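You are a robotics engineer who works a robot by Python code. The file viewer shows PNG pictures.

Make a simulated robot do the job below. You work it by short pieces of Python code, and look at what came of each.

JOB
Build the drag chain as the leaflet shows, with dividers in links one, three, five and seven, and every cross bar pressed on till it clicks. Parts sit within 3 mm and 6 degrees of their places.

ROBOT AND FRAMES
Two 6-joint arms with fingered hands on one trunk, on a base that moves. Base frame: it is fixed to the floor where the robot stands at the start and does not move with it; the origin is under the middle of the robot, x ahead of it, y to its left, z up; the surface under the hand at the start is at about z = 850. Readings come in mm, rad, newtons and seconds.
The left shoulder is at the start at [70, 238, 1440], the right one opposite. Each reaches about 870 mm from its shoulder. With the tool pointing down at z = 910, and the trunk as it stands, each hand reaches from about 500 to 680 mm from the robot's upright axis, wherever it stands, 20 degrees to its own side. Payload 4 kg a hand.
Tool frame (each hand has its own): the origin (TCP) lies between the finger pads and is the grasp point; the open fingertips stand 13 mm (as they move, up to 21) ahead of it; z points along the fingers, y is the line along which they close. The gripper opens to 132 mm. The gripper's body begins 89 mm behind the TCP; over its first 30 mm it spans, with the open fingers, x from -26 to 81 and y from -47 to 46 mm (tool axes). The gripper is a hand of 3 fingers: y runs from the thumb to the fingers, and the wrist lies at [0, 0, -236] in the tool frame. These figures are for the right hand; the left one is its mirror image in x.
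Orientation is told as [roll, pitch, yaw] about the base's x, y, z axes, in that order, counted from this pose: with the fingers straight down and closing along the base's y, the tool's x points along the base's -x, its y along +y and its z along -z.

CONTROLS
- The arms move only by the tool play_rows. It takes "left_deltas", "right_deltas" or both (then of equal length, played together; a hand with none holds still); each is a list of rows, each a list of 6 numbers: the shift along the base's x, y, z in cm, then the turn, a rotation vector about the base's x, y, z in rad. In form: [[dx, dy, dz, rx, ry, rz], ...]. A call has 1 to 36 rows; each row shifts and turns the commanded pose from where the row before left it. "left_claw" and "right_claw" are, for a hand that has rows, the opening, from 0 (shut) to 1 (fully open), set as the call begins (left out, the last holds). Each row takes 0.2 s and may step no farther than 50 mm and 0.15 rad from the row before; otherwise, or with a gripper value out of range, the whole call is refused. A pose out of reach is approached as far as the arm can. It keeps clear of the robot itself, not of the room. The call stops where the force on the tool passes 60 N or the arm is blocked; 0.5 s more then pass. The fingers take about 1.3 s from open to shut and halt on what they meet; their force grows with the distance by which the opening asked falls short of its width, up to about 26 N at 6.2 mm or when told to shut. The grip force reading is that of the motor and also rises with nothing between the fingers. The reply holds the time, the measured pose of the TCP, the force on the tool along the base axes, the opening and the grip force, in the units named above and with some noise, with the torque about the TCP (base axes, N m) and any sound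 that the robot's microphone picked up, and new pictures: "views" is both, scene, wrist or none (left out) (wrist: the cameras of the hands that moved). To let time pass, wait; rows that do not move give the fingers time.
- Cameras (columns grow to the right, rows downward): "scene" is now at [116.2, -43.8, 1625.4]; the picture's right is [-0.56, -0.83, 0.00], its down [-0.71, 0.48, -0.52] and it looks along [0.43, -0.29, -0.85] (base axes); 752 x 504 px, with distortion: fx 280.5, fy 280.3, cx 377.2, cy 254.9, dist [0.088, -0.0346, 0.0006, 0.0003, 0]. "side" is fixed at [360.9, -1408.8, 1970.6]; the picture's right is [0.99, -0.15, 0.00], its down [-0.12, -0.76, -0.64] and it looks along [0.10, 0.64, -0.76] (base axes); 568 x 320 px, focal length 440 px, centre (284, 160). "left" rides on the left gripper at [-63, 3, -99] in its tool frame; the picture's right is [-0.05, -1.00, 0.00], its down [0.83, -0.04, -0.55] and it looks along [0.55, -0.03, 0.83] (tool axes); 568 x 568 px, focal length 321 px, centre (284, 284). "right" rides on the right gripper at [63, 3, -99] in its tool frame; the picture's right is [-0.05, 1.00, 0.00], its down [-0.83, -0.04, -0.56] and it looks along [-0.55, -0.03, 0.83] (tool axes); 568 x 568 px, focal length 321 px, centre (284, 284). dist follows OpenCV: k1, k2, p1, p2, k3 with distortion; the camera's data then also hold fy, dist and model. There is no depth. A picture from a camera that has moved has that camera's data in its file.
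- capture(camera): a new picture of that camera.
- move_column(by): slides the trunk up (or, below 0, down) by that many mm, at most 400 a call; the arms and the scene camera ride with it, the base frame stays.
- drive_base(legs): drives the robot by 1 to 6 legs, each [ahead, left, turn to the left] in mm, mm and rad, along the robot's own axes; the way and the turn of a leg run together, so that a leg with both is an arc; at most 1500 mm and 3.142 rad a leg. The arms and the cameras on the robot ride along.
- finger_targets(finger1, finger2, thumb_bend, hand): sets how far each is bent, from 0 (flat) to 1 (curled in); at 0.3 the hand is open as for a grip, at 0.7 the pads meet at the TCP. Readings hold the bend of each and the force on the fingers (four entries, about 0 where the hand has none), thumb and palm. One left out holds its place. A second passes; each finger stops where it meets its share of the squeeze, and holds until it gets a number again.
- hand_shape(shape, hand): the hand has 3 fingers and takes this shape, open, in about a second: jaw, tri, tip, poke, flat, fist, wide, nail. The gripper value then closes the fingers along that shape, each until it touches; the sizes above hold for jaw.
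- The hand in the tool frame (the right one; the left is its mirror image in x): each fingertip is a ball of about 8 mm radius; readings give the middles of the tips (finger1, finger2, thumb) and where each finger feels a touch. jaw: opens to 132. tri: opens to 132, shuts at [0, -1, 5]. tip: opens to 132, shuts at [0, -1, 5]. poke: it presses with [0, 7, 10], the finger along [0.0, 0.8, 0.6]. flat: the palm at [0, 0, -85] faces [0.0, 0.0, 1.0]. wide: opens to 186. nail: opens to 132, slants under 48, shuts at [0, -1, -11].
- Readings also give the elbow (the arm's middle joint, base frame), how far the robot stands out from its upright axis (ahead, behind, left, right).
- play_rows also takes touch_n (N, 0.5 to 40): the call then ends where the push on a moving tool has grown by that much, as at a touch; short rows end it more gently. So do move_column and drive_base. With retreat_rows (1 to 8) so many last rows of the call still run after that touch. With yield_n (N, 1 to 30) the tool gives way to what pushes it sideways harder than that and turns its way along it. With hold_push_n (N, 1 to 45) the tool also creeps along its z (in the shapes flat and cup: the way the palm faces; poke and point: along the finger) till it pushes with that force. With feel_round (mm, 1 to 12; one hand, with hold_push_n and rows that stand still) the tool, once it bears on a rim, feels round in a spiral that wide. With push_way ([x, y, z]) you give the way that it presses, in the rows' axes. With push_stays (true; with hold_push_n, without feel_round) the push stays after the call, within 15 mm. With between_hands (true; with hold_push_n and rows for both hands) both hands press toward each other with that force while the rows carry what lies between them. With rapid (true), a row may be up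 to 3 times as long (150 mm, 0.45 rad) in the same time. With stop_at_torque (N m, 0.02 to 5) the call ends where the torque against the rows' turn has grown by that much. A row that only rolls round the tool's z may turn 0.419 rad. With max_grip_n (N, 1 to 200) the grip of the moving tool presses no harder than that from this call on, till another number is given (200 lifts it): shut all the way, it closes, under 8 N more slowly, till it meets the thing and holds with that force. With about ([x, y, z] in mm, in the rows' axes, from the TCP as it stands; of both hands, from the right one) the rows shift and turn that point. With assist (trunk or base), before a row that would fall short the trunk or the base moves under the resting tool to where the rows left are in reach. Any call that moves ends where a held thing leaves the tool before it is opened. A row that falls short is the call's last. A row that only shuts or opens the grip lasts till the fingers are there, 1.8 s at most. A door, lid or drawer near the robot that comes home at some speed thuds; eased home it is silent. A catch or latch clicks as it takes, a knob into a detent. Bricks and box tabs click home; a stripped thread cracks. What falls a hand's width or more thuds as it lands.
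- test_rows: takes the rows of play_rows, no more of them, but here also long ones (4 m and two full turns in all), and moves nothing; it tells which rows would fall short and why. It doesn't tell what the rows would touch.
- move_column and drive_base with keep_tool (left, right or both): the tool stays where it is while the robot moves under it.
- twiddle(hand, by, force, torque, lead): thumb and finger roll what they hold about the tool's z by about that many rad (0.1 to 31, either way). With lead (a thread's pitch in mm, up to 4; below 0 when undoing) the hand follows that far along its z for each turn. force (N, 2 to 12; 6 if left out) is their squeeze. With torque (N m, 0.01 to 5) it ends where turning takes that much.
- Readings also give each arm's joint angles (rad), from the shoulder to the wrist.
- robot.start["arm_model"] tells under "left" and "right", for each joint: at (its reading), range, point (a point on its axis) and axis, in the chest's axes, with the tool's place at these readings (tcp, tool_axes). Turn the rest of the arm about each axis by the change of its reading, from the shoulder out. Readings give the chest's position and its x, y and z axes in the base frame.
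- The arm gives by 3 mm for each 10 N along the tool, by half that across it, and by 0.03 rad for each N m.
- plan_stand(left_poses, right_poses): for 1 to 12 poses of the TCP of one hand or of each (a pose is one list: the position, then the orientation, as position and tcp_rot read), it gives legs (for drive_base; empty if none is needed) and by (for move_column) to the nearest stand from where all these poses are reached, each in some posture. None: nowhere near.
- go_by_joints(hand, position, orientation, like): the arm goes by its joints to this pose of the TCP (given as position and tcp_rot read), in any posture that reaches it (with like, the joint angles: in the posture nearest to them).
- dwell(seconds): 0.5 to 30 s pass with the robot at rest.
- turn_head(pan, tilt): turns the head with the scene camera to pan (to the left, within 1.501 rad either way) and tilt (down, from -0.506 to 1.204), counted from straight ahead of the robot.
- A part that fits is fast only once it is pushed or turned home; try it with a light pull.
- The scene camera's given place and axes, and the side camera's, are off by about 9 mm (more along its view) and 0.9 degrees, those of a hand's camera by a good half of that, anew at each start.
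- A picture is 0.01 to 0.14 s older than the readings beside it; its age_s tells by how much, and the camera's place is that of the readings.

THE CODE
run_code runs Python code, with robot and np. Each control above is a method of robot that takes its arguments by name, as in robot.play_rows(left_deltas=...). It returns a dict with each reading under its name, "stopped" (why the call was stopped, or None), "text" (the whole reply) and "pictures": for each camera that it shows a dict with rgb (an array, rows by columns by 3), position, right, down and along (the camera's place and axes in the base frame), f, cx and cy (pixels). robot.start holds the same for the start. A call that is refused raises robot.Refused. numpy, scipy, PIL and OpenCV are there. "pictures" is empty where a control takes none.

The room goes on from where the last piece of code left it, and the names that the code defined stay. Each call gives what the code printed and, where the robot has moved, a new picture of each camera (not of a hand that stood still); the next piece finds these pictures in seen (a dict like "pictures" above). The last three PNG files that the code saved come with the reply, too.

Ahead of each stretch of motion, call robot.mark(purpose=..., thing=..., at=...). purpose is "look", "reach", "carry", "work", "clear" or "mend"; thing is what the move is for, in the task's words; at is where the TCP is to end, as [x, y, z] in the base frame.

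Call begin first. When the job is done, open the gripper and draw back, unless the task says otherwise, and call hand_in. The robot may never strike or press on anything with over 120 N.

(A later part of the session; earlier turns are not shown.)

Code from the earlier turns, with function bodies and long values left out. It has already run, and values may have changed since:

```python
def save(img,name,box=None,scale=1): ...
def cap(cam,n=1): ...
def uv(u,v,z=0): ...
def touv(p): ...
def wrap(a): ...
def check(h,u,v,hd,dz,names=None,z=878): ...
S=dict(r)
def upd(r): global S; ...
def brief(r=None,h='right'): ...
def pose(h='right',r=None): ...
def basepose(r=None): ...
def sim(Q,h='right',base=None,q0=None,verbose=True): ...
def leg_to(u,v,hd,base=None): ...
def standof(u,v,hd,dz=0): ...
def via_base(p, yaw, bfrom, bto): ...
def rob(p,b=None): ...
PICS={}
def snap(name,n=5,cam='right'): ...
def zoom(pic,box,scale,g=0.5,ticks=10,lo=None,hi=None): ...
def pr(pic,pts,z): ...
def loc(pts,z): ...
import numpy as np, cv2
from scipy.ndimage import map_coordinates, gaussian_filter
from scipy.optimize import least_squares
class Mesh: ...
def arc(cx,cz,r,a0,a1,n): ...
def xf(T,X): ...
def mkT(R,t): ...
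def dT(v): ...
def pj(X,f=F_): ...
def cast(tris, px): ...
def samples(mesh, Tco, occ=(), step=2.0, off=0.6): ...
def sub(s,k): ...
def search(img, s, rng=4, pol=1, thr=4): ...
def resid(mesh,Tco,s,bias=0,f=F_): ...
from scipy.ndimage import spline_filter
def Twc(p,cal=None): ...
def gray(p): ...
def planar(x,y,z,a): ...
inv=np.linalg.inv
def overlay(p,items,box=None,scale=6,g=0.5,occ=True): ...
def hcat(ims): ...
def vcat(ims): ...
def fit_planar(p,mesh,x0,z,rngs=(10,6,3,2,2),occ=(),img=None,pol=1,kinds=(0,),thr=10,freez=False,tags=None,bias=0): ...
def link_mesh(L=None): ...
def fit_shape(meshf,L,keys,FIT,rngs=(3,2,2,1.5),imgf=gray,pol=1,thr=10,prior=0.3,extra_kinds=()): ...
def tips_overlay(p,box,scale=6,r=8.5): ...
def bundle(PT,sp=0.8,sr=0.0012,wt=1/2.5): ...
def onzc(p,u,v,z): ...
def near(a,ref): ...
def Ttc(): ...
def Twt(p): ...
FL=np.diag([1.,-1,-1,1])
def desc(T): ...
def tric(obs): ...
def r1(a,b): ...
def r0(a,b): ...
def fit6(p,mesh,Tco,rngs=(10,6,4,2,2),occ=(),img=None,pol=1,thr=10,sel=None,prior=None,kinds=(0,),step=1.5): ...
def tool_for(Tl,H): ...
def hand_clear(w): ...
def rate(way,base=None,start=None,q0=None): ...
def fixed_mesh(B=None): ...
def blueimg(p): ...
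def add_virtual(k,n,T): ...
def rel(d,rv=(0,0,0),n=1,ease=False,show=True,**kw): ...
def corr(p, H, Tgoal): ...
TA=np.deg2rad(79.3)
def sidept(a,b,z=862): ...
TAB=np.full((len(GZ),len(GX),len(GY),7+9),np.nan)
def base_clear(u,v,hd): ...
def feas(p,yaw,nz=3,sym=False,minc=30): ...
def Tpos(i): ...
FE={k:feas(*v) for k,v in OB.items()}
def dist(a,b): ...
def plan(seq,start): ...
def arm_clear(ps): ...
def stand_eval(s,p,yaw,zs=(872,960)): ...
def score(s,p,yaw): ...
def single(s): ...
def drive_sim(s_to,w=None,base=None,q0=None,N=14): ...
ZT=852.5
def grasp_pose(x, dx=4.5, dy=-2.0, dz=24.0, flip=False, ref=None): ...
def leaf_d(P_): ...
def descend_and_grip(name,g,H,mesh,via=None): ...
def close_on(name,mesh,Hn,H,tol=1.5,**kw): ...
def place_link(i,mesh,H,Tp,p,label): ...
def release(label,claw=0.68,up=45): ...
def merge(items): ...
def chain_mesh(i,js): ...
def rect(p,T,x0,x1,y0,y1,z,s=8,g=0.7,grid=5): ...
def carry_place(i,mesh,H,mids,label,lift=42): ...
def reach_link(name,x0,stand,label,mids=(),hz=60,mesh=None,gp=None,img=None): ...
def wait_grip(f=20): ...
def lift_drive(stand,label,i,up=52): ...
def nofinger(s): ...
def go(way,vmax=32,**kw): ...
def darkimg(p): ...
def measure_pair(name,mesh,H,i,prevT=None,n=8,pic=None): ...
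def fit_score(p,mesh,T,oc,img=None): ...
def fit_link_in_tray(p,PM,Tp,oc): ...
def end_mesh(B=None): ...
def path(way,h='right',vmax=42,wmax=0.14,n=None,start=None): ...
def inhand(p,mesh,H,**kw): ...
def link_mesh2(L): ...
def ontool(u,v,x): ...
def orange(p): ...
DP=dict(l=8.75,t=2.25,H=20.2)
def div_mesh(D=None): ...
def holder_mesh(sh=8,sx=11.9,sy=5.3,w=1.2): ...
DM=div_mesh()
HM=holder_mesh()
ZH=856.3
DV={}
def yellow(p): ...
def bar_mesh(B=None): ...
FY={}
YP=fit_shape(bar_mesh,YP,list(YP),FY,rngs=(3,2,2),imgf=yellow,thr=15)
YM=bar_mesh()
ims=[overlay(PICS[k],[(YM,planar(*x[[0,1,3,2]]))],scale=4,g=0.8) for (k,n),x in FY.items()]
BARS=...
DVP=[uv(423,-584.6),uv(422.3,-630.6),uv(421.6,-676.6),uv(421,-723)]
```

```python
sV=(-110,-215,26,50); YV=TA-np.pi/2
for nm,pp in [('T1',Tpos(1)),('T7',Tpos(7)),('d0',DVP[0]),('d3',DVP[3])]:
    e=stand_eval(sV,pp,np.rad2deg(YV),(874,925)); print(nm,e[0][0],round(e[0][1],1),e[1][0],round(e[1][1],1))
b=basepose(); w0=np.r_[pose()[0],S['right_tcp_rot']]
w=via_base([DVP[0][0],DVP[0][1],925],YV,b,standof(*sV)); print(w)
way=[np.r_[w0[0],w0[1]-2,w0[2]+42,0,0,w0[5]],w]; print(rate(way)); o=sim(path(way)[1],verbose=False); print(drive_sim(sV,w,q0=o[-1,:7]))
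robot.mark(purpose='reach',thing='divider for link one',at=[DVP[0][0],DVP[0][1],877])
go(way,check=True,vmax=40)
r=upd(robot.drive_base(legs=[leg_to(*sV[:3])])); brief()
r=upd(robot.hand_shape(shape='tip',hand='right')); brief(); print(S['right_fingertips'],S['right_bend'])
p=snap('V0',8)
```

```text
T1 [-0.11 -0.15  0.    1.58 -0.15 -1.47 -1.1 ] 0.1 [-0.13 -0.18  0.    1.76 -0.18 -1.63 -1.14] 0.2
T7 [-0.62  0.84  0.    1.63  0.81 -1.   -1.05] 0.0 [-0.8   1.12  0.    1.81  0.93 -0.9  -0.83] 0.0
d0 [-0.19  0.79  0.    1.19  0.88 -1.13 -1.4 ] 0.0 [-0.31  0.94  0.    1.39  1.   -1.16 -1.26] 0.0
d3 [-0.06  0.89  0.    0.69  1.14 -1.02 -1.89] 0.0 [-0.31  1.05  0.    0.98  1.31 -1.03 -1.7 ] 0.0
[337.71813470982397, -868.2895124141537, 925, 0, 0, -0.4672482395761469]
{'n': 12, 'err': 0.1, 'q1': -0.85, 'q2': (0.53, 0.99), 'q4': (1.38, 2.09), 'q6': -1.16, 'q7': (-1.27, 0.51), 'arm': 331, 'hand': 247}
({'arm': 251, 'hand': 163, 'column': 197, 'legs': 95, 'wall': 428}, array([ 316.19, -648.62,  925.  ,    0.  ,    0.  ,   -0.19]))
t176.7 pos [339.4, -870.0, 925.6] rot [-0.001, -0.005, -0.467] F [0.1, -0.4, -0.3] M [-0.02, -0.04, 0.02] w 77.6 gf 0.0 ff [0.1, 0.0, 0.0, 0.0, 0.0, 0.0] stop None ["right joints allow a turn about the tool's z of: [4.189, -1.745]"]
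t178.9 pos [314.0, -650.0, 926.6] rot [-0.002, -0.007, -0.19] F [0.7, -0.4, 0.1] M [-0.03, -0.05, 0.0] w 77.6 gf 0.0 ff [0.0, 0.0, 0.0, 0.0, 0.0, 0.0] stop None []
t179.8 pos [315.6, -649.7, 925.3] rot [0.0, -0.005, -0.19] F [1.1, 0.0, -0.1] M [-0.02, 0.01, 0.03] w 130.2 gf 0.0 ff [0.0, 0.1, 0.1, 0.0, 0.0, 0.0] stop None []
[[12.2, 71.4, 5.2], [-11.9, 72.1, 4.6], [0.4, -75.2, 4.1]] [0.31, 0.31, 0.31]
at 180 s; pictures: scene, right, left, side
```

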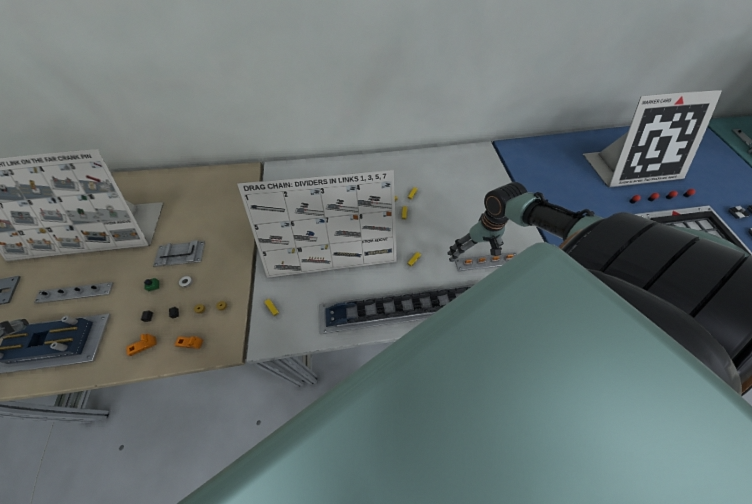

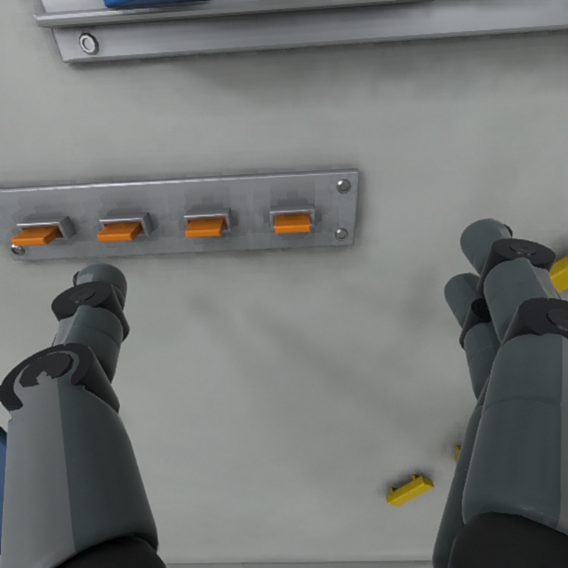

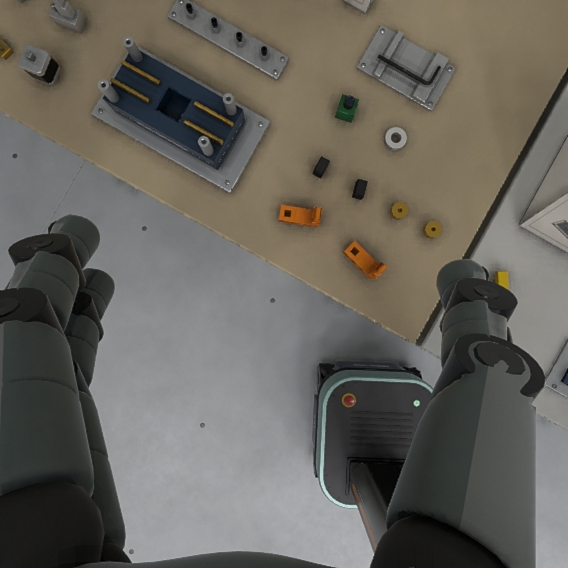

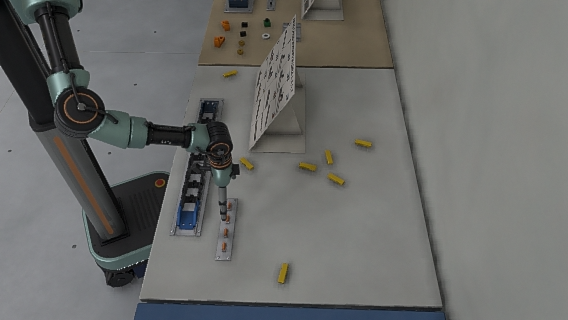

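```python
r=go([DVP[0][0],DVP[0][1],905,0,0,YV],claw=0.16,n=9); print(S['right_fingertips'],S['right_bend'])
p=snap('V0b',8)
save(zoom(p,(60,150,540,450),3,0.7),'a.png')
```

```text
t182.8 pos [314.1, -648.3, 906.5] rot [-0.002, -0.005, -0.19] F [-0.9, 0.3, -0.4] M [-0.01, 0.03, 0.01] w 21.5 gf 0.1 ff [0.0, 0.0, 0.0, 0.0, 0.0, 0.0] stop None ["right joints allow a turn about the tool's z of: [4.189, -1.571]"]
[[12.1, 17.8, 5.4], [-12.8, 18.1, 4.4], [0.7, -19.5, 4.5]] [0.64, 0.64, 0.63]
at 183 s; pictures: scene, right, side, a.png
```

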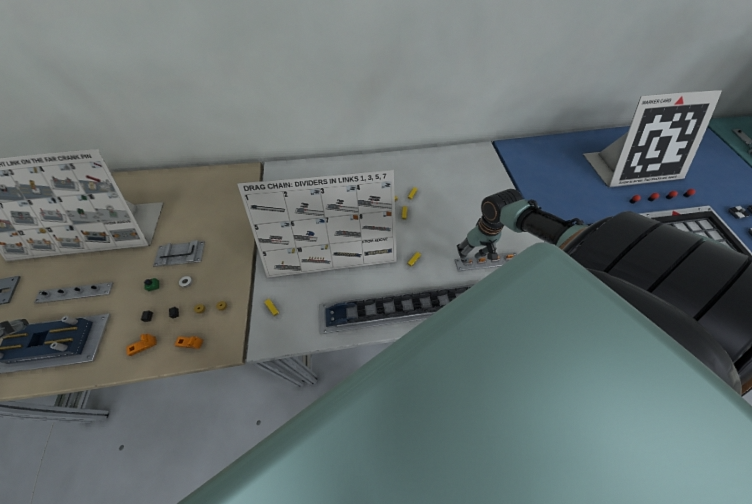

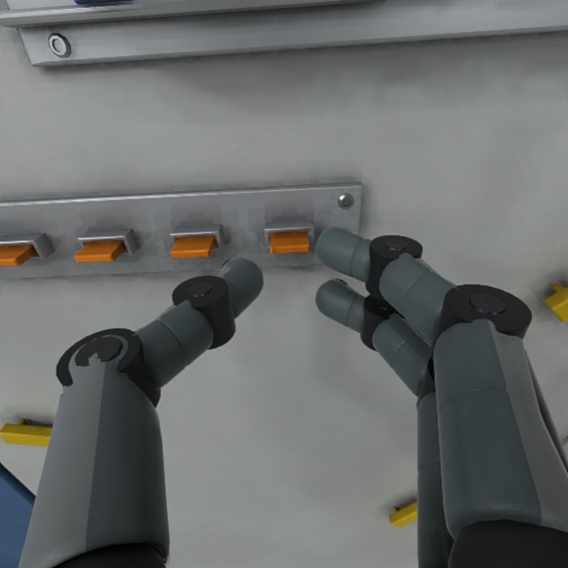

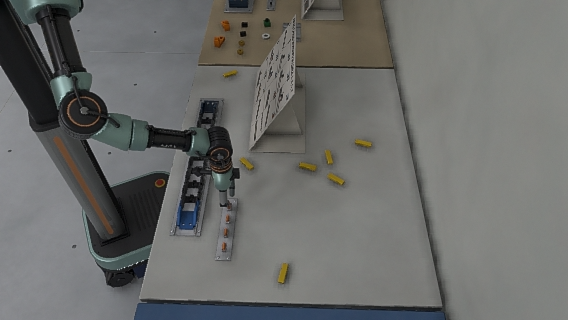

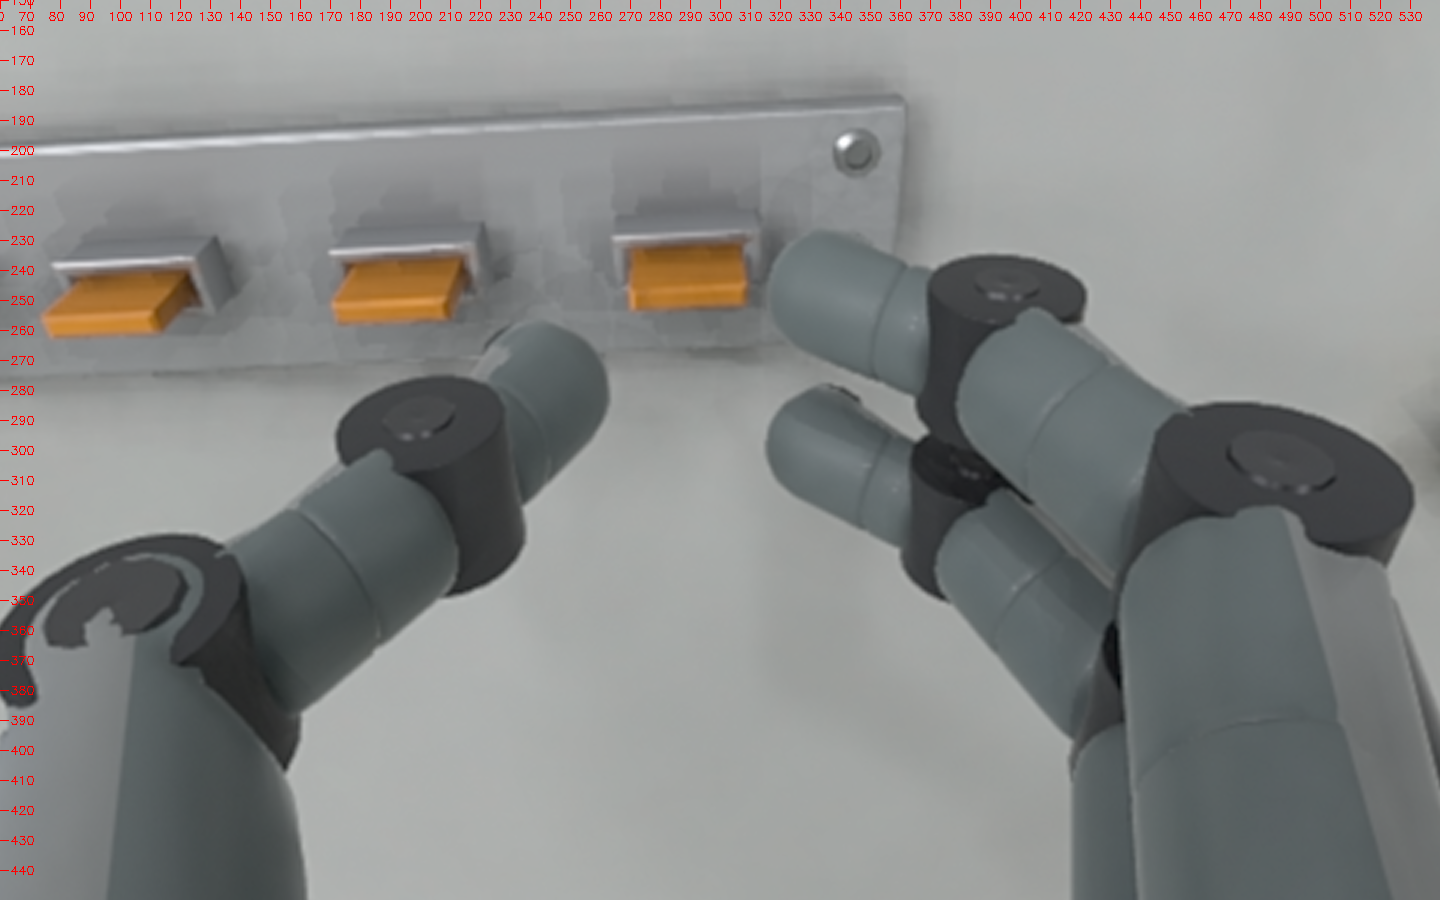

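```python
Tct=inv(Ttc())
def pjt(X): return pj(xf(Tct,np.atleast_2d(np.array(X,float))))
o=least_squares(lambda v: np.r_[pjt([12+v[0],v[1],v[2]])[0]-[395.5,245],pjt([-12+v[0],v[1],v[2]])[0]-[383,305]],[9,30,-12]); print(o.x,o.fun)
w=o.x[0]
print('thumb knuckle',ontool(199,289,w),ontool(199,289,w+1),'rims',ontool(172,295,w-1),ontool(227,288,w-1))
print('finger knuckle rims',ontool(369,247,12+w-1),ontool(421,248,12+w-1))
print('prox',ontool(487,303,12+w+2),ontool(99,349,w+2))
def circ(c,r,n=60):
    c=xf(Tct,np.array([c],float))[0]; d=np.linalg.norm(c); e=c/d; a=np.cross(e,[0,1,0]);a/=np.linalg.norm(a);b=np.cross(e,a); th=np.linspace(0,2*np.pi,n); rr=r*d/np.sqrt(d*d-r*r)
    return pj(c+rr*(np.outer(np.cos(th),a)+np.outer(np.sin(th),b)))
box=(150,200,450,370);sc=4.5; im=zoom(p,box,sc,0.7)
for c,r_ in [((12,18,5),8),((-12,18,5),8),((0,-19.5,4.5),8)]:
    for q in circ(c,r_): cv2.circle(im,(int((q[0]-box[0])*sc),int((q[1]-box[1])*sc)),1,(255,0,0),-1)
save(im,'a.png')
S3=cap('side',6); C3=cap('scene',6); save(hcat([zoom(S3,(195,160,255,240),10,0.7),zoom(C3,(440,200,520,280),10,0.7)]),'b.png')
FD={}
for i in range(4):
    T=planar(DVP[i][0],DVP[i][1],ZH,TA)
    for k in ('V0','V0b'):
        if i==3 and k=='V0b': continue
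        x,q=fit_planar(PICS[k],DM,(DVP[i][0],DVP[i][1],TA),ZH,rngs=(8,6,4,3,2),img=orange(PICS[k]),occ=[(HM,T)],thr=15); print(i,k,x,touv(x),q); FD[(k,i)]=x
save(overlay(p,[(m,planar(*FD[('V0b',i)][[0,1,3,2]])) for i in range(3) for m in (DM,HM)],scale=5.5,g=0.8),'c.png')
```

```text
[  7.72  33.89 -10.44] [-1.45 -0.23  1.64  0.26]
thumb knuckle [  7.72 -29.76 -13.17] [  8.72 -29.22 -14.64] rims [  6.72 -38.73 -14.62] [  6.72 -20.69 -11.77]
finger knuckle rims [18.72 26.42 -9.32] [ 18.72  42.06 -11.46]
prox [ 21.72  44.98 -43.71] [  9.72 -49.02 -41.85]
0 V0 [ 316.76 -648.83    1.36  856.3 ] [ 423.59 -584.71] (29, 31, 0.14)
0 V0b [ 315.64 -648.73    1.37  856.3 ] [ 422.47 -584.8 ] (27, 28, 0.11)
1 V0 [ 308.19 -694.23    1.37  856.3 ] [ 422.96 -630.9 ] (25, 25, 0.13)
1 V0b [ 306.99 -694.23    1.39  856.3 ] [ 421.78 -631.11] (28, 29, 0.17)
2 V0 [ 299.69 -739.5     1.41  856.3 ] [ 422.37 -676.96] (27, 27, 0.28)
2 V0b [ 298.58 -739.59    1.42  856.3 ] [ 421.29 -677.24] (30, 30, 0.34)
3 V0 [ 291.25 -784.68    1.43  856.3 ] [ 421.83 -722.92] (29, 29, 0.28)
at 183 s; pictures: a.png, b.png, c.png
```

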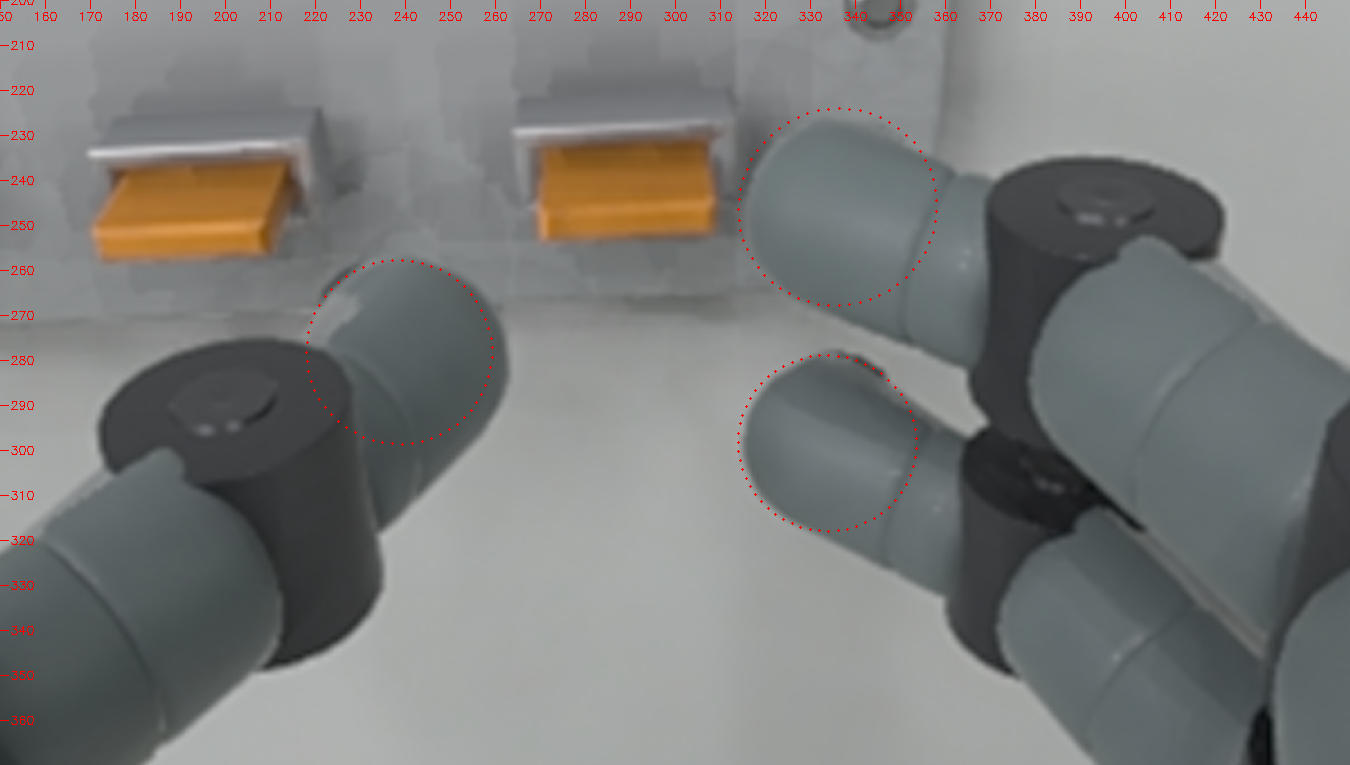

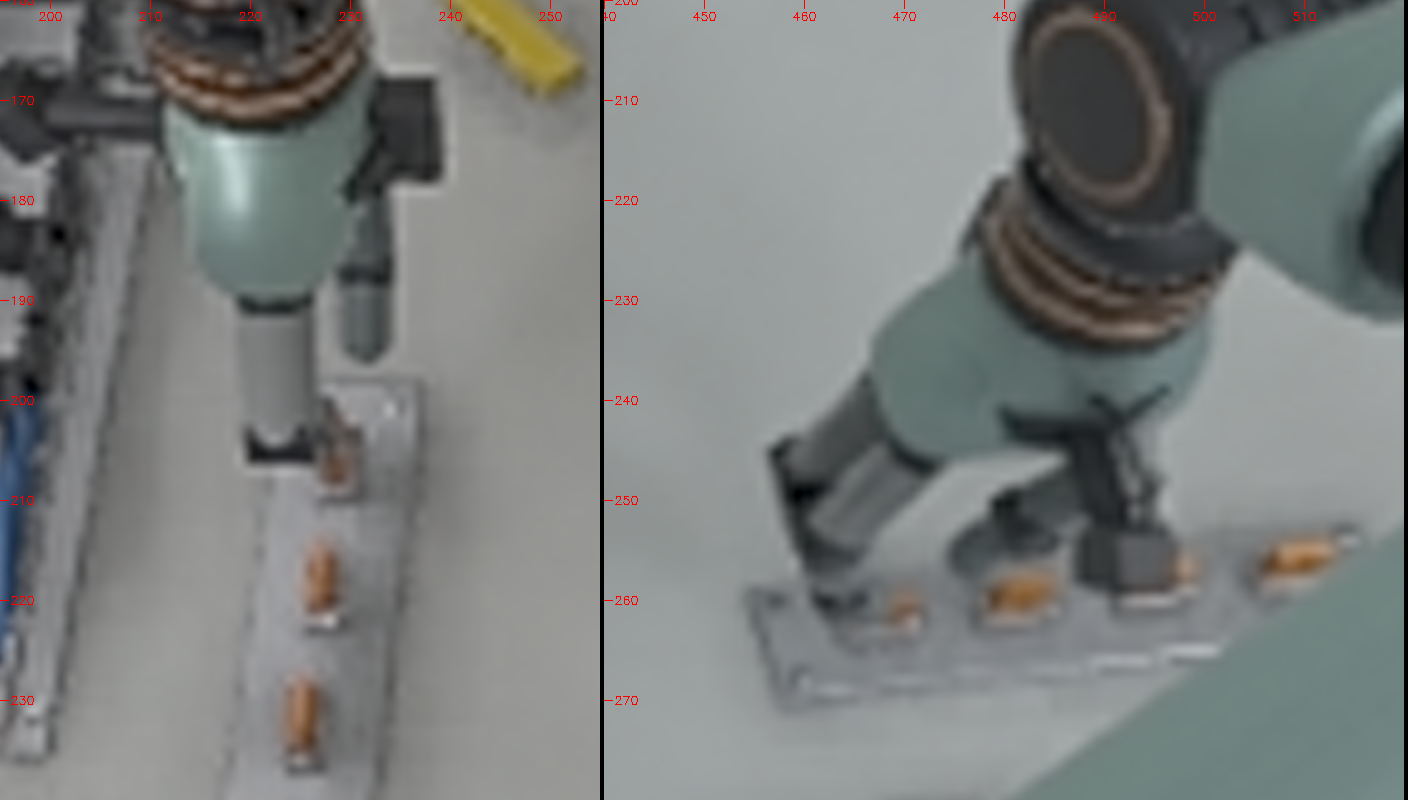

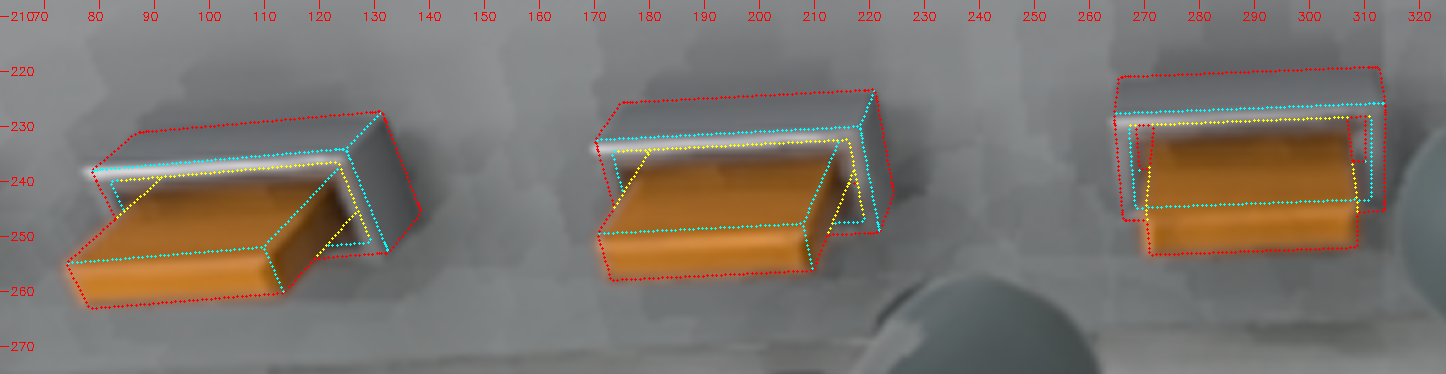

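```python
r=upd(robot.finger_targets(finger1=0.62,finger2=0.29,thumb_bend=0.625,hand='right')); brief(); print(S['right_fingertips'],S['right_bend'],S['right_shape'])
HD=planar(6.1,0.3,-21.2,np.deg2rad(-68.5))
Td0=planar(316.2,-648.8,ZH,TA)
gd=tool_for(Td0,HD); print(gd)
go(gd+[0,0,17,0,0,0],n=4,max_grip_n=12); print(S['right_fingertips'],S['right_bend'])
p=snap('V0c',8)
x,q=fit_planar(p,DM,(316.2,-648.8,TA),ZH,rngs=(8,6,4,3,2),img=orange(p),occ=[(HM,Td0)],thr=15); print(x,q)
save(overlay(p,[(m,planar(*x[[0,1,3,2]])) for m in (DM,HM)],scale=4,g=0.8,box=(170,150,450,360)),'a.png')
```

```text
t184.1 pos [314.4, -648.2, 906.6] rot [0.0, -0.005, -0.19] F [-0.4, 0.1, -0.1] M [0.0, -0.02, 0.01] w 30.1 gf 0.2 ff [0.1, 0.1, 0.1, 0.0, 0.0, 0.0] stop None []
[[12.9, 21.2, 5.0], [-12.2, 66.4, 6.5], [-0.5, -22.2, 3.4]] [0.62, 0.34, 0.62] fingers
[ 321.52 -651.8   877.5     0.      0.     -0.56]
t185.2 pos [321.5, -652.1, 894.9] rot [0.0, 0.011, -0.555] F [0.3, 0.5, -0.2] M [-0.02, 0.01, 0.02] w 30.1 gf 0.2 ff [0.0, 0.1, 0.0, 0.0, 0.1, 0.0] stop None ["right joints allow a turn about the tool's z of: [4.014, -1.92]"]
[[12.9, 21.2, 5.0], [-11.8, 76.2, 5.4], [-0.5, -22.2, 3.4]] [0.62, 0.28, 0.62]
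[ 317.39 -647.78    1.35  856.3 ] (28, 30, 0.15)
at 185 s; pictures: scene, right, side, a.png
```

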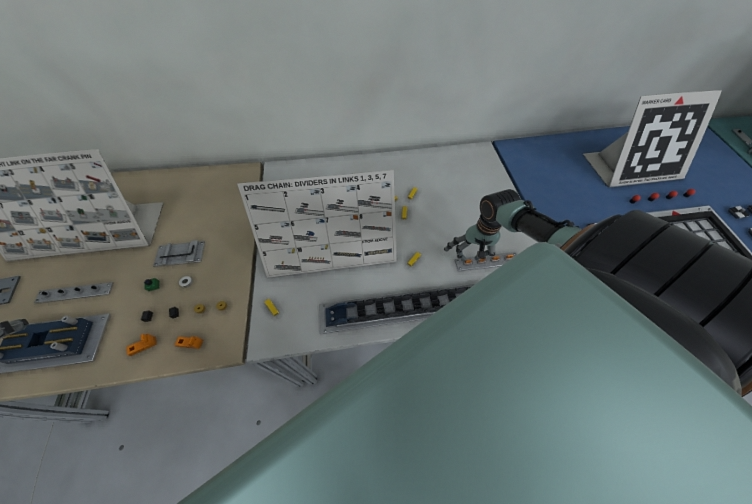

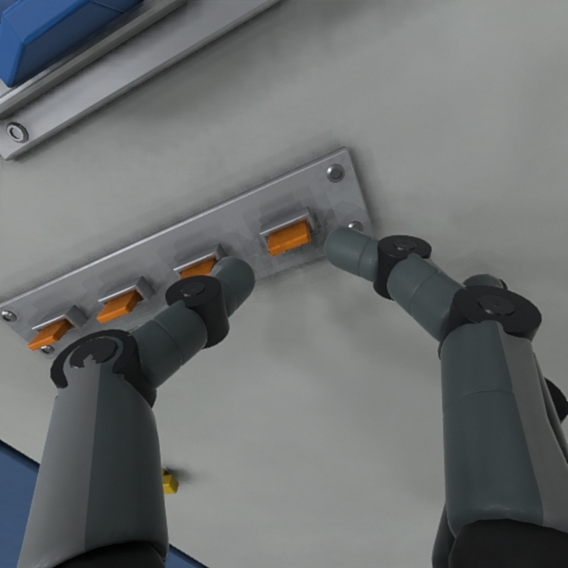

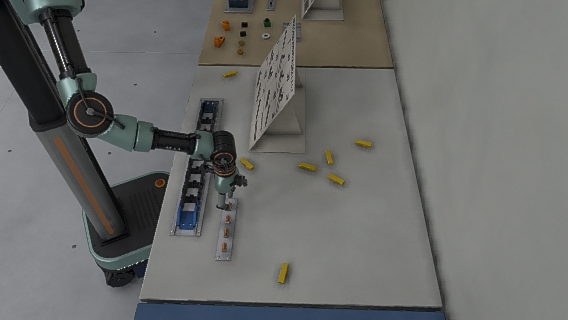

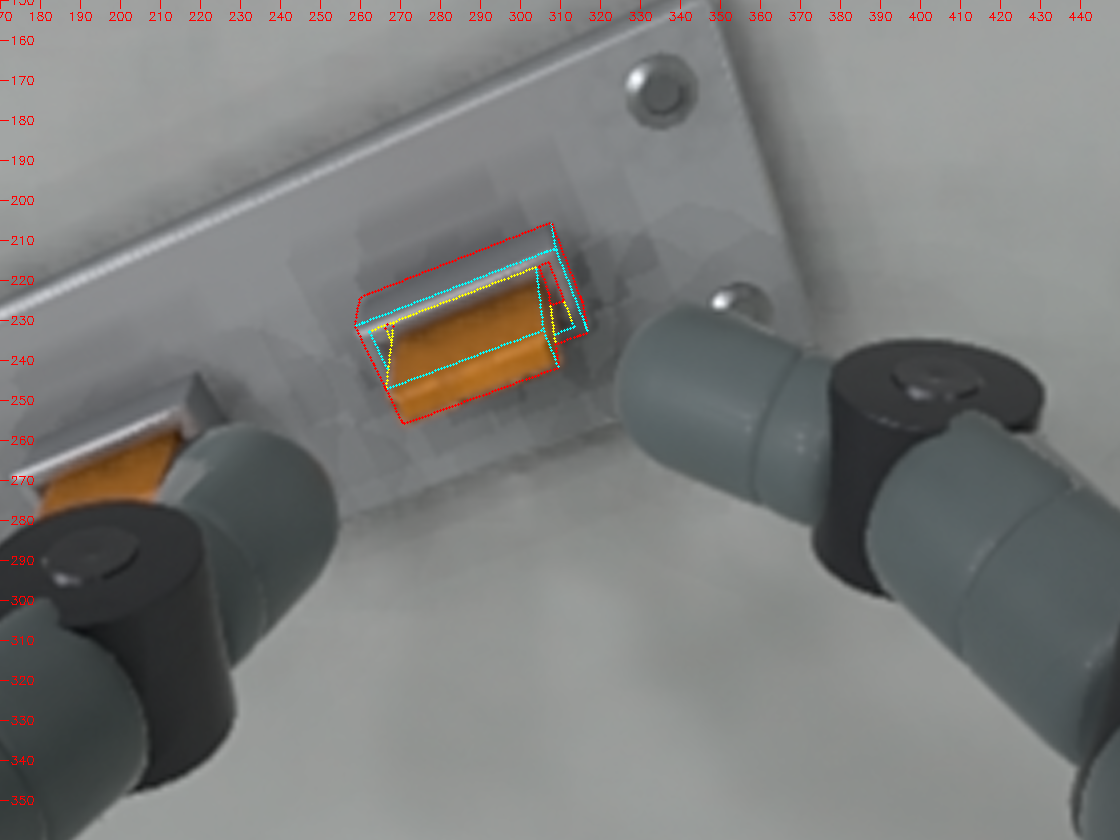

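```python
HD=planar(5.7,0.3,-21.2,np.deg2rad(-68.5))
Td0=planar(x[0],x[1],ZH,np.deg2rad(78.2))
d,rv=corr(p,HD,Td0); print(d,rv*1000)
r=rel(d,rv,n=3,touch_n=3)
p=snap('V0d',8)
x,q=fit_planar(p,DM,x[:3],ZH,rngs=(8,6,4,3,2),img=orange(p),occ=[(HM,Td0)],thr=15); print(x,q,desc(FL@inv(Twt(p))@planar(*x[[0,1,3,2]])))
x2,q=fit_planar(p,DM,x[:3],ZH,rngs=(2,2),img=orange(p),occ=[(HM,Td0)],thr=15,freez=True); print(x2,q,desc(FL@inv(Twt(p))@planar(*x2[[0,1,3,2]])))
save(overlay(p,[(m,planar(*x[[0,1,3,2]])) for m in (DM,HM)],scale=5,g=0.8,box=(190,190,400,330)),'a.png')
```

```text
[ -0.87   0.79 -17.42] [ -4.11  -8.54 -24.03]
t186.3 pos [321.1, -650.1, 876.4] rot [0.003, -0.002, -0.578] F [0.3, -0.7, -0.2] M [0.01, -0.01, -0.03] w 30.1 gf 0.1 ff [0.0, 0.1, 0.1, 0.1, 0.1, 0.0] stop None ["right joints allow a turn about the tool's z of: [4.014, -1.92]"]
[ 314.79 -647.79    1.38  856.3 ] (36, 37, 0.21) [  6.86   0.24 -19.26   0.29   0.   -67.57]
[ 316.74 -649.44    1.38  852.49] (35, 35, 0.13) [  4.34   0.56 -23.08   0.29   0.   -67.85]
at 186 s; pictures: scene, right, side, a.png
```

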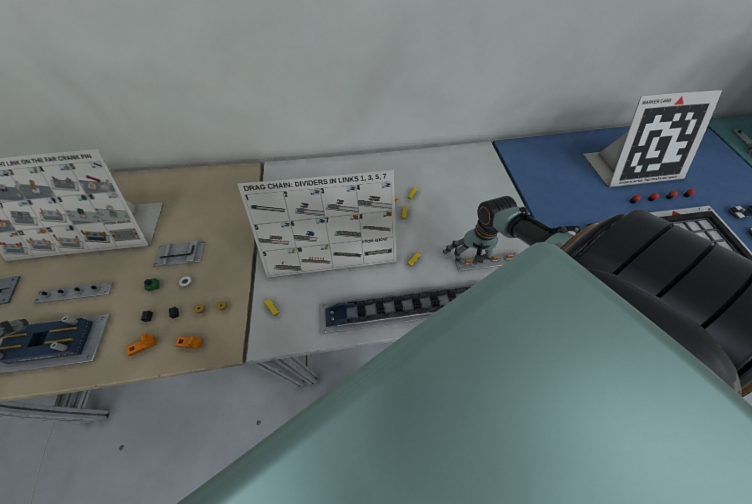

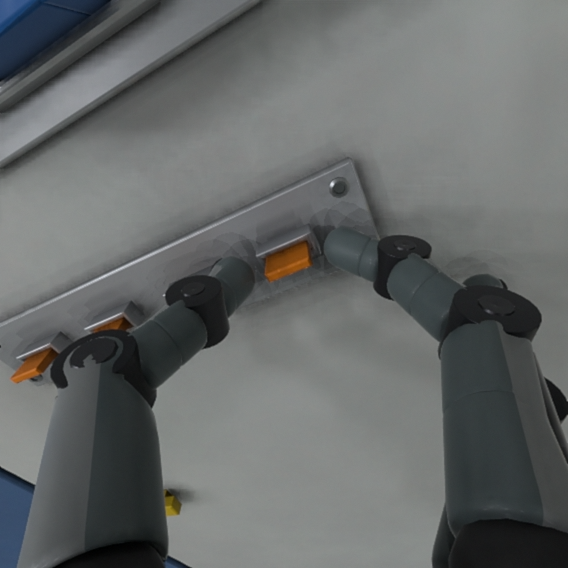

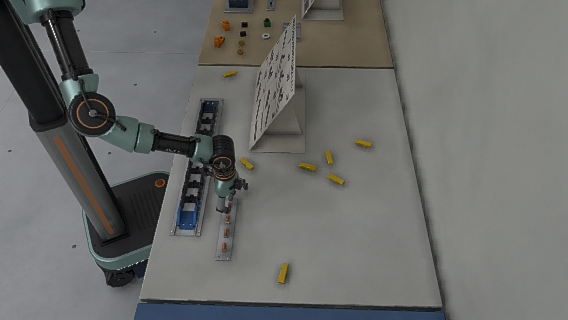

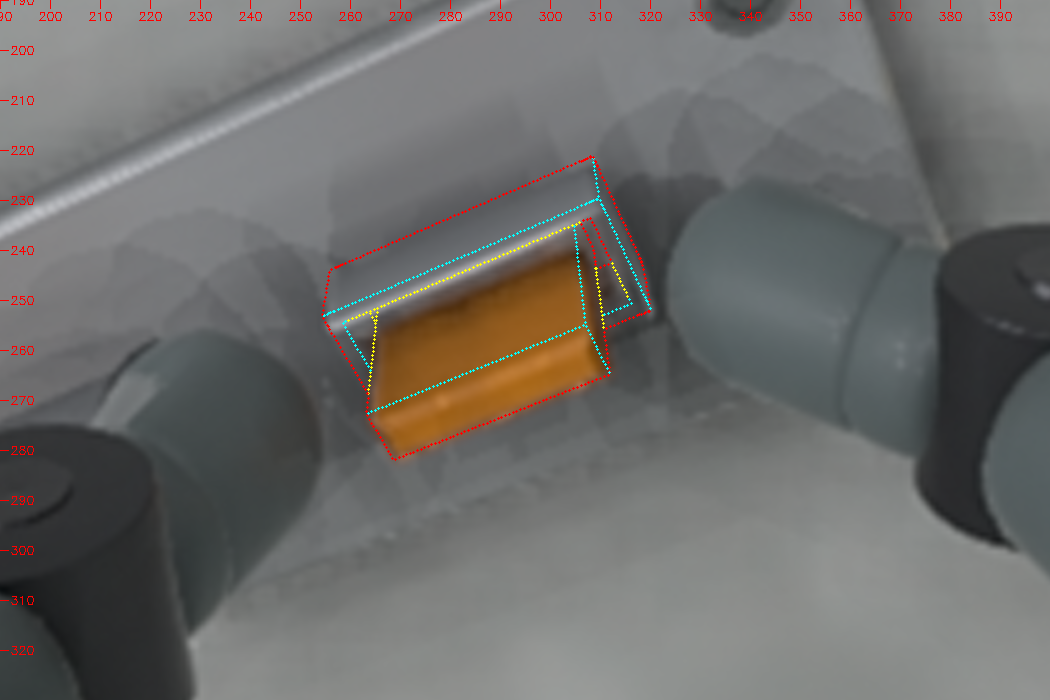

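```python
r=upd(robot.finger_targets(finger1=0.72,thumb_bend=0.72,hand='right')); brief(); print(S['right_fingertips'],S['right_bend'])
p=snap('V0e',8)
save(zoom(p,(190,190,400,330),5,0.8),'a.png')
```

```text
t187.6 pos [318.6, -653.8, 876.6] rot [0.001, -0.004, -0.578] F [-0.8, -3.8, 1.2] M [-0.03, 0.02, 0.03] w 15.1 gf 8.2 ff [6.3, 0.0, 0.0, 0.1, 10.3, 0.0] stop None []
[[12.0, 17.6, 5.3], [-11.8, 76.2, 5.4], [0.3, -10.7, 4.4]] [0.64, 0.28, 0.69]
at 188 s; pictures: scene, right, side, a.png
```

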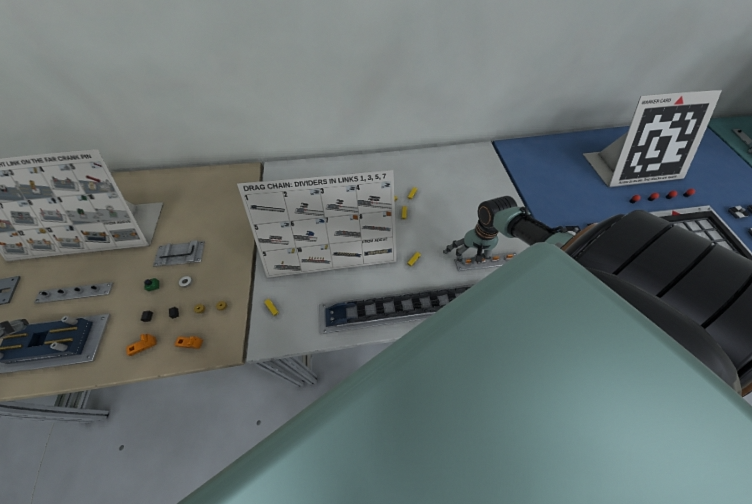

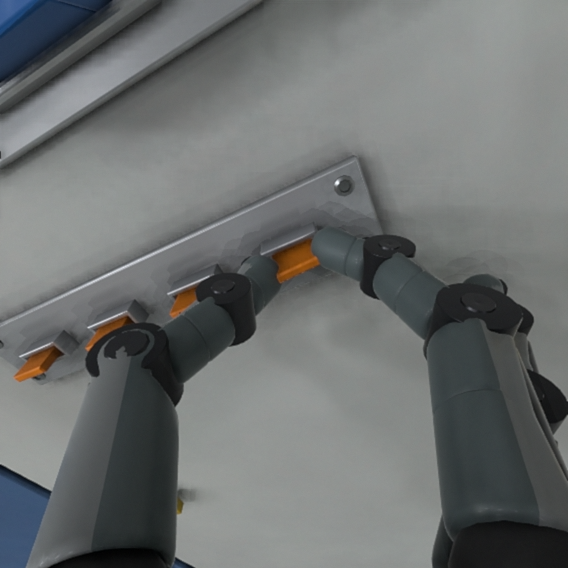

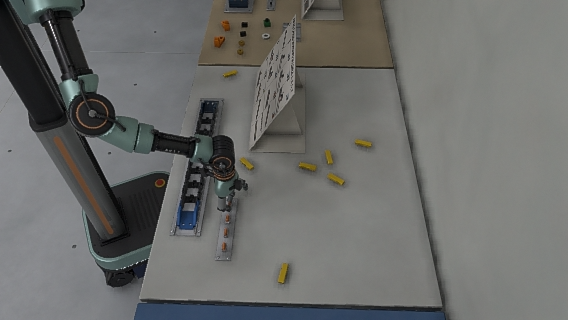

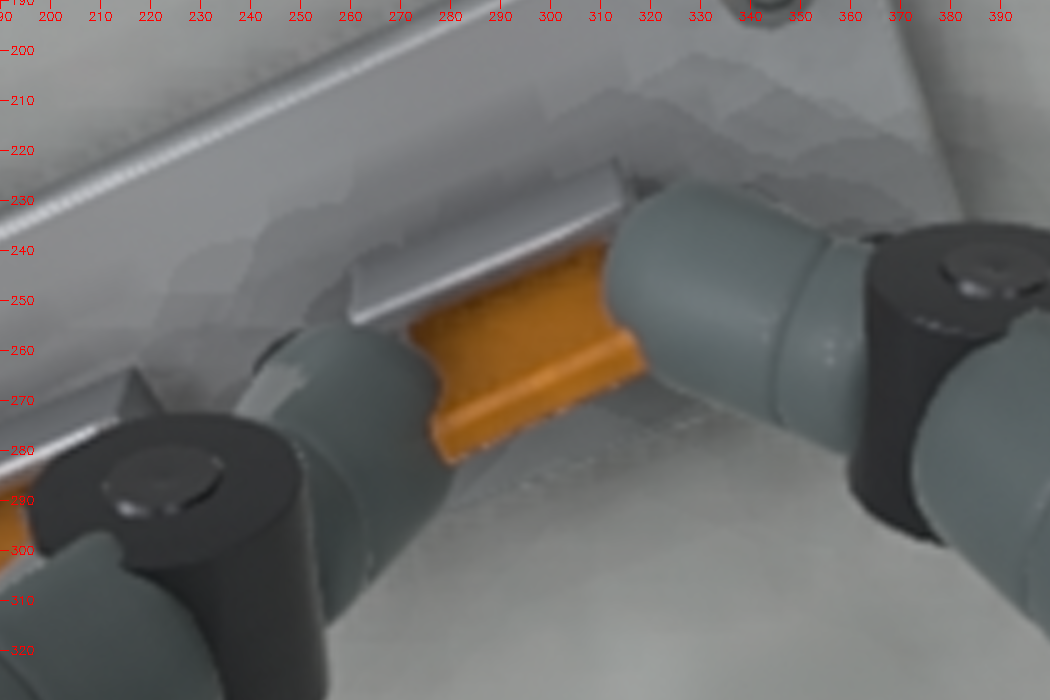

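```python
robot.mark(purpose='carry',thing='divider for link one',at=list(Tpos(1)+[0,0,24]))
rows=[[-0.08,-0.22,0.03,0,0,0],[0,0,0.3,0,0,0],[0,0,0.5,0,0,0],[0,0,0.8,0,0,0],[0,0,0.6,0,0,0]]
r=upd(robot.play_rows(right_deltas=rows)); brief(); print(S['right_fingertips'],S['right_bend'])
p=snap('V0f',8)
save(zoom(p,(220,200,380,320),7,0.8),'a.png')
```

```text
t189.0 pos [319.7, -652.8, 899.4] rot [0.003, -0.004, -0.578] F [0.3, 1.0, 0.0] M [0.0, 0.01, -0.01] w 15.1 gf 7.9 ff [8.3, 0.0, 0.0, 0.1, 8.2, 0.0] stop None ["right joints allow a turn about the tool's z of: [3.84, -1.92]"]
[[12.2, 19.5, 6.9], [-11.8, 76.2, 5.4], [0.3, -8.2, 2.9]] [0.62, 0.28, 0.7]
at 189 s; pictures: scene, right, side, a.png
```

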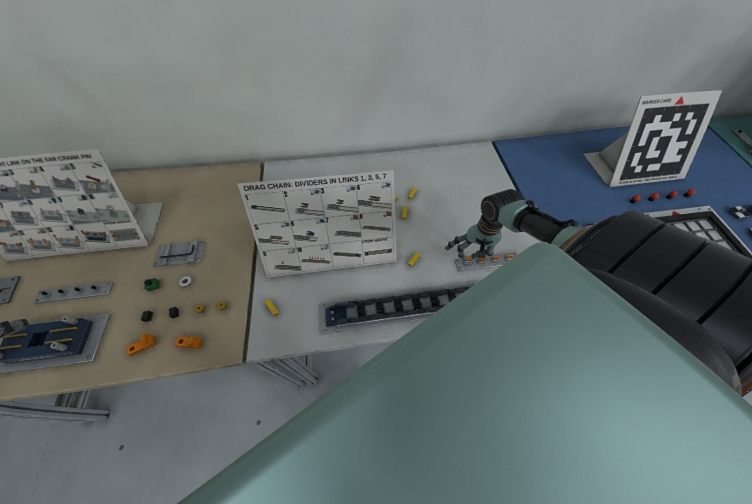

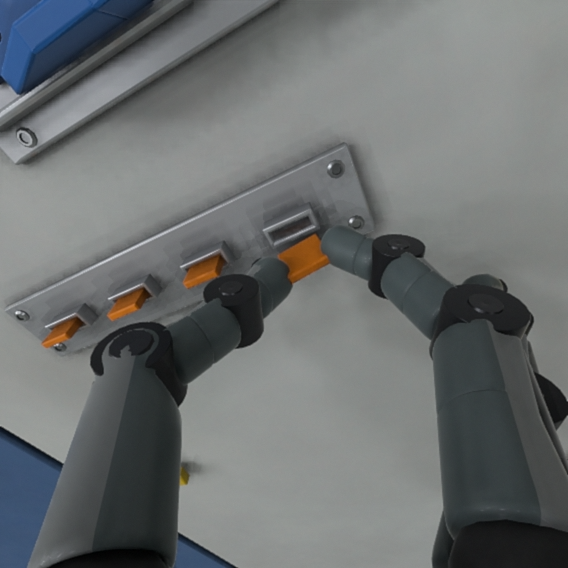

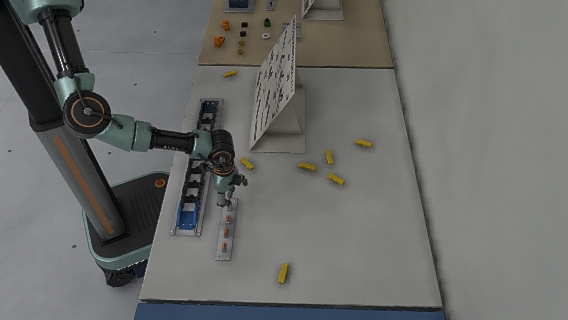

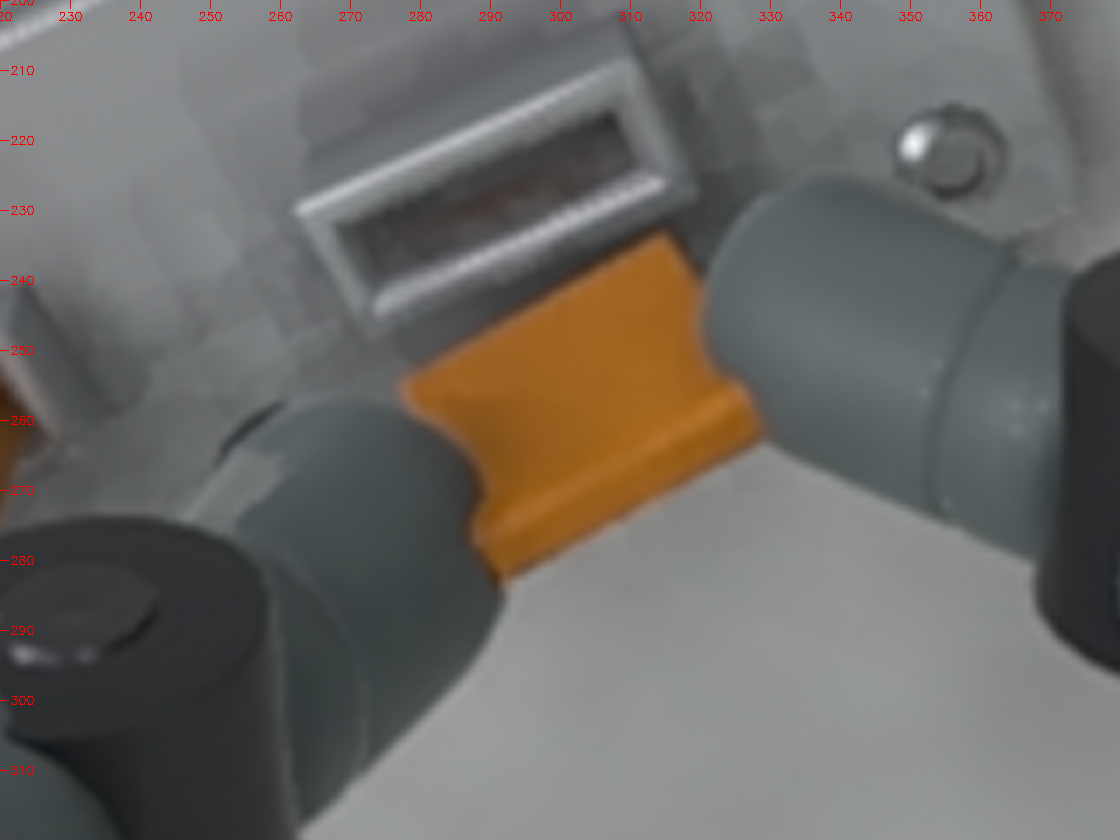

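```python
def fit_div_shape():
    D=dict(DP); obs=[]; keys=[('V0',0),('V0',1),('V0',2),('V0',3),('V0b',0),('V0b',1),('V0b',2),('V0c',0),('V0c',2),('V0d',0),('V0f',1),('V0f',2),('V0f',3),('R2',0),('R2',1),('R2',2),('R2',3),('D4',0),('D4',1),('D4',2),('D1',1),('D1',2)]
    xs={}
    for k,i in keys:
        T=planar(DVP[i][0],DVP[i][1],ZH,TA); x,q=fit_planar(PICS[k],DM,(DVP[i][0],DVP[i][1],TA),ZH,rngs=(8,6,4,3,2),img=orange(PICS[k]),occ=[(HM,T)],thr=15); xs[(k,i)]=x
        Tcw=inv(Twc(PICS[k])); Tx=planar(*x[[0,1,3,2]]); s=samples(DM,Tcw@Tx,[(HM,Tcw@Tx)],step=1); obs.append((Tcw,search(orange(PICS[k]),sub(s,s['kind']==0),2,1,15)))
    def f(v):
        M=div_mesh(dict(l=v[0],t=v[1],H=20.2)); w=v[3:].reshape(-1,3)
        return np.concatenate([resid(M,T@planar(a[0],a[1],ZH,a[2]),s,v[2]) for (T,s),a in zip(obs,w)]+[(w[:,2]-TA)*20])
    o=least_squares(f,np.r_[8.75,2.25,0,np.concatenate([xs[k][:3] for k in keys])],loss='soft_l1',f_scale=0.3,x_scale='jac'); print(o.x[:3],np.median(np.abs(o.fun))); return o.x[:3]
v=fit_div_shape(); DP.update(l=v[0],t=v[1]); DM=div_mesh(); DB=v[2]
def fit_held_div(p,H,tips,Hh_=None,show=False):
    img=orange(p); T0=inv(Ttc())@FL@H; v=np.zeros(6); f1,th=np.array(tips[0]),np.array(tips[2])
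    Tf=np.array([f1,th]); Tc=xf(inv(Ttc()),Tf)
    for rg in (8,6,4,3,2,2):
        T=T0@dT(v); s=samples(DM,T,step=1); s=sub(s,s['kind']==0)
        E=DM.edg[s['ei']]; X=E[:,0]+(E[:,1]-E[:,0])*s['t'][:,None]; Xc=xf(T,X)
        keep=np.ones(len(X),bool)
        for c,r_ in zip(Tc,(8.8,9.6)):   # hidden by a fingertip?
            d=Xc/np.linalg.norm(Xc,axis=1)[:,None]; a=d@c; m=np.sqrt(np.maximum(0,c@c-a*a)); keep&=~((m<r_)&(a-np.sqrt(np.maximum(0,r_*r_-m*m))<np.linalg.norm(Xc,axis=1)))
        s=search(img,sub(s,keep),rg,1,15)
        def f(v):
            T=T0@dT(v); L=xf(inv(T),Tc)
            return np.r_[resid(DM,T,s,DB),L[:,1]*0.4,(L[:,0].sum()-0.4)*0.4,v*[.02,.02,.02,1,1,1]]
        o=least_squares(f,v,loss='cauchy',f_scale=max(0.3,rg/4),x_scale=[1,1,1,.03,.03,.03]); v=o.x
    T=T0@dT(v); C=inv(o.jac.T@o.jac)*0.25**2
    print('held divider',desc(FL@Ttc()@T),len(s['t']),round(float(np.median(np.abs(o.fun))),2),'tips in part',xf(inv(T),Tc).round(1).tolist(),'sd',(np.sqrt(np.diag(C))*[1,1,1,57,57,57]).round(2))
    return FL@Ttc()@T
p=PICS['V0f']
Hd=fit_held_div(p,planar(6.2,-5.6,-21,np.deg2rad(-67))@dT([0,0,16,0,0.15,0])@dT([0,0,-16,0,0,0]),p['S']['right_fingertips'])
save(overlay(p,[(DM,Twt(p)@FL@Hd)],scale=8,g=0.8,box=(250,215,360,300)),'a.png')
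```

```text
[ 8.9   2.03 -0.51] 0.1167203768293652
held divider [  6.74  -4.47 -16.76   1.28   5.05 -61.43] 99 0.12 tips in part [[14.9, -2.1, 11.3], [-15.4, 0.7, 12.5]] sd [0.06 0.28 0.63 0.29 0.28 0.23]
at 189 s; pictures: a.png
```

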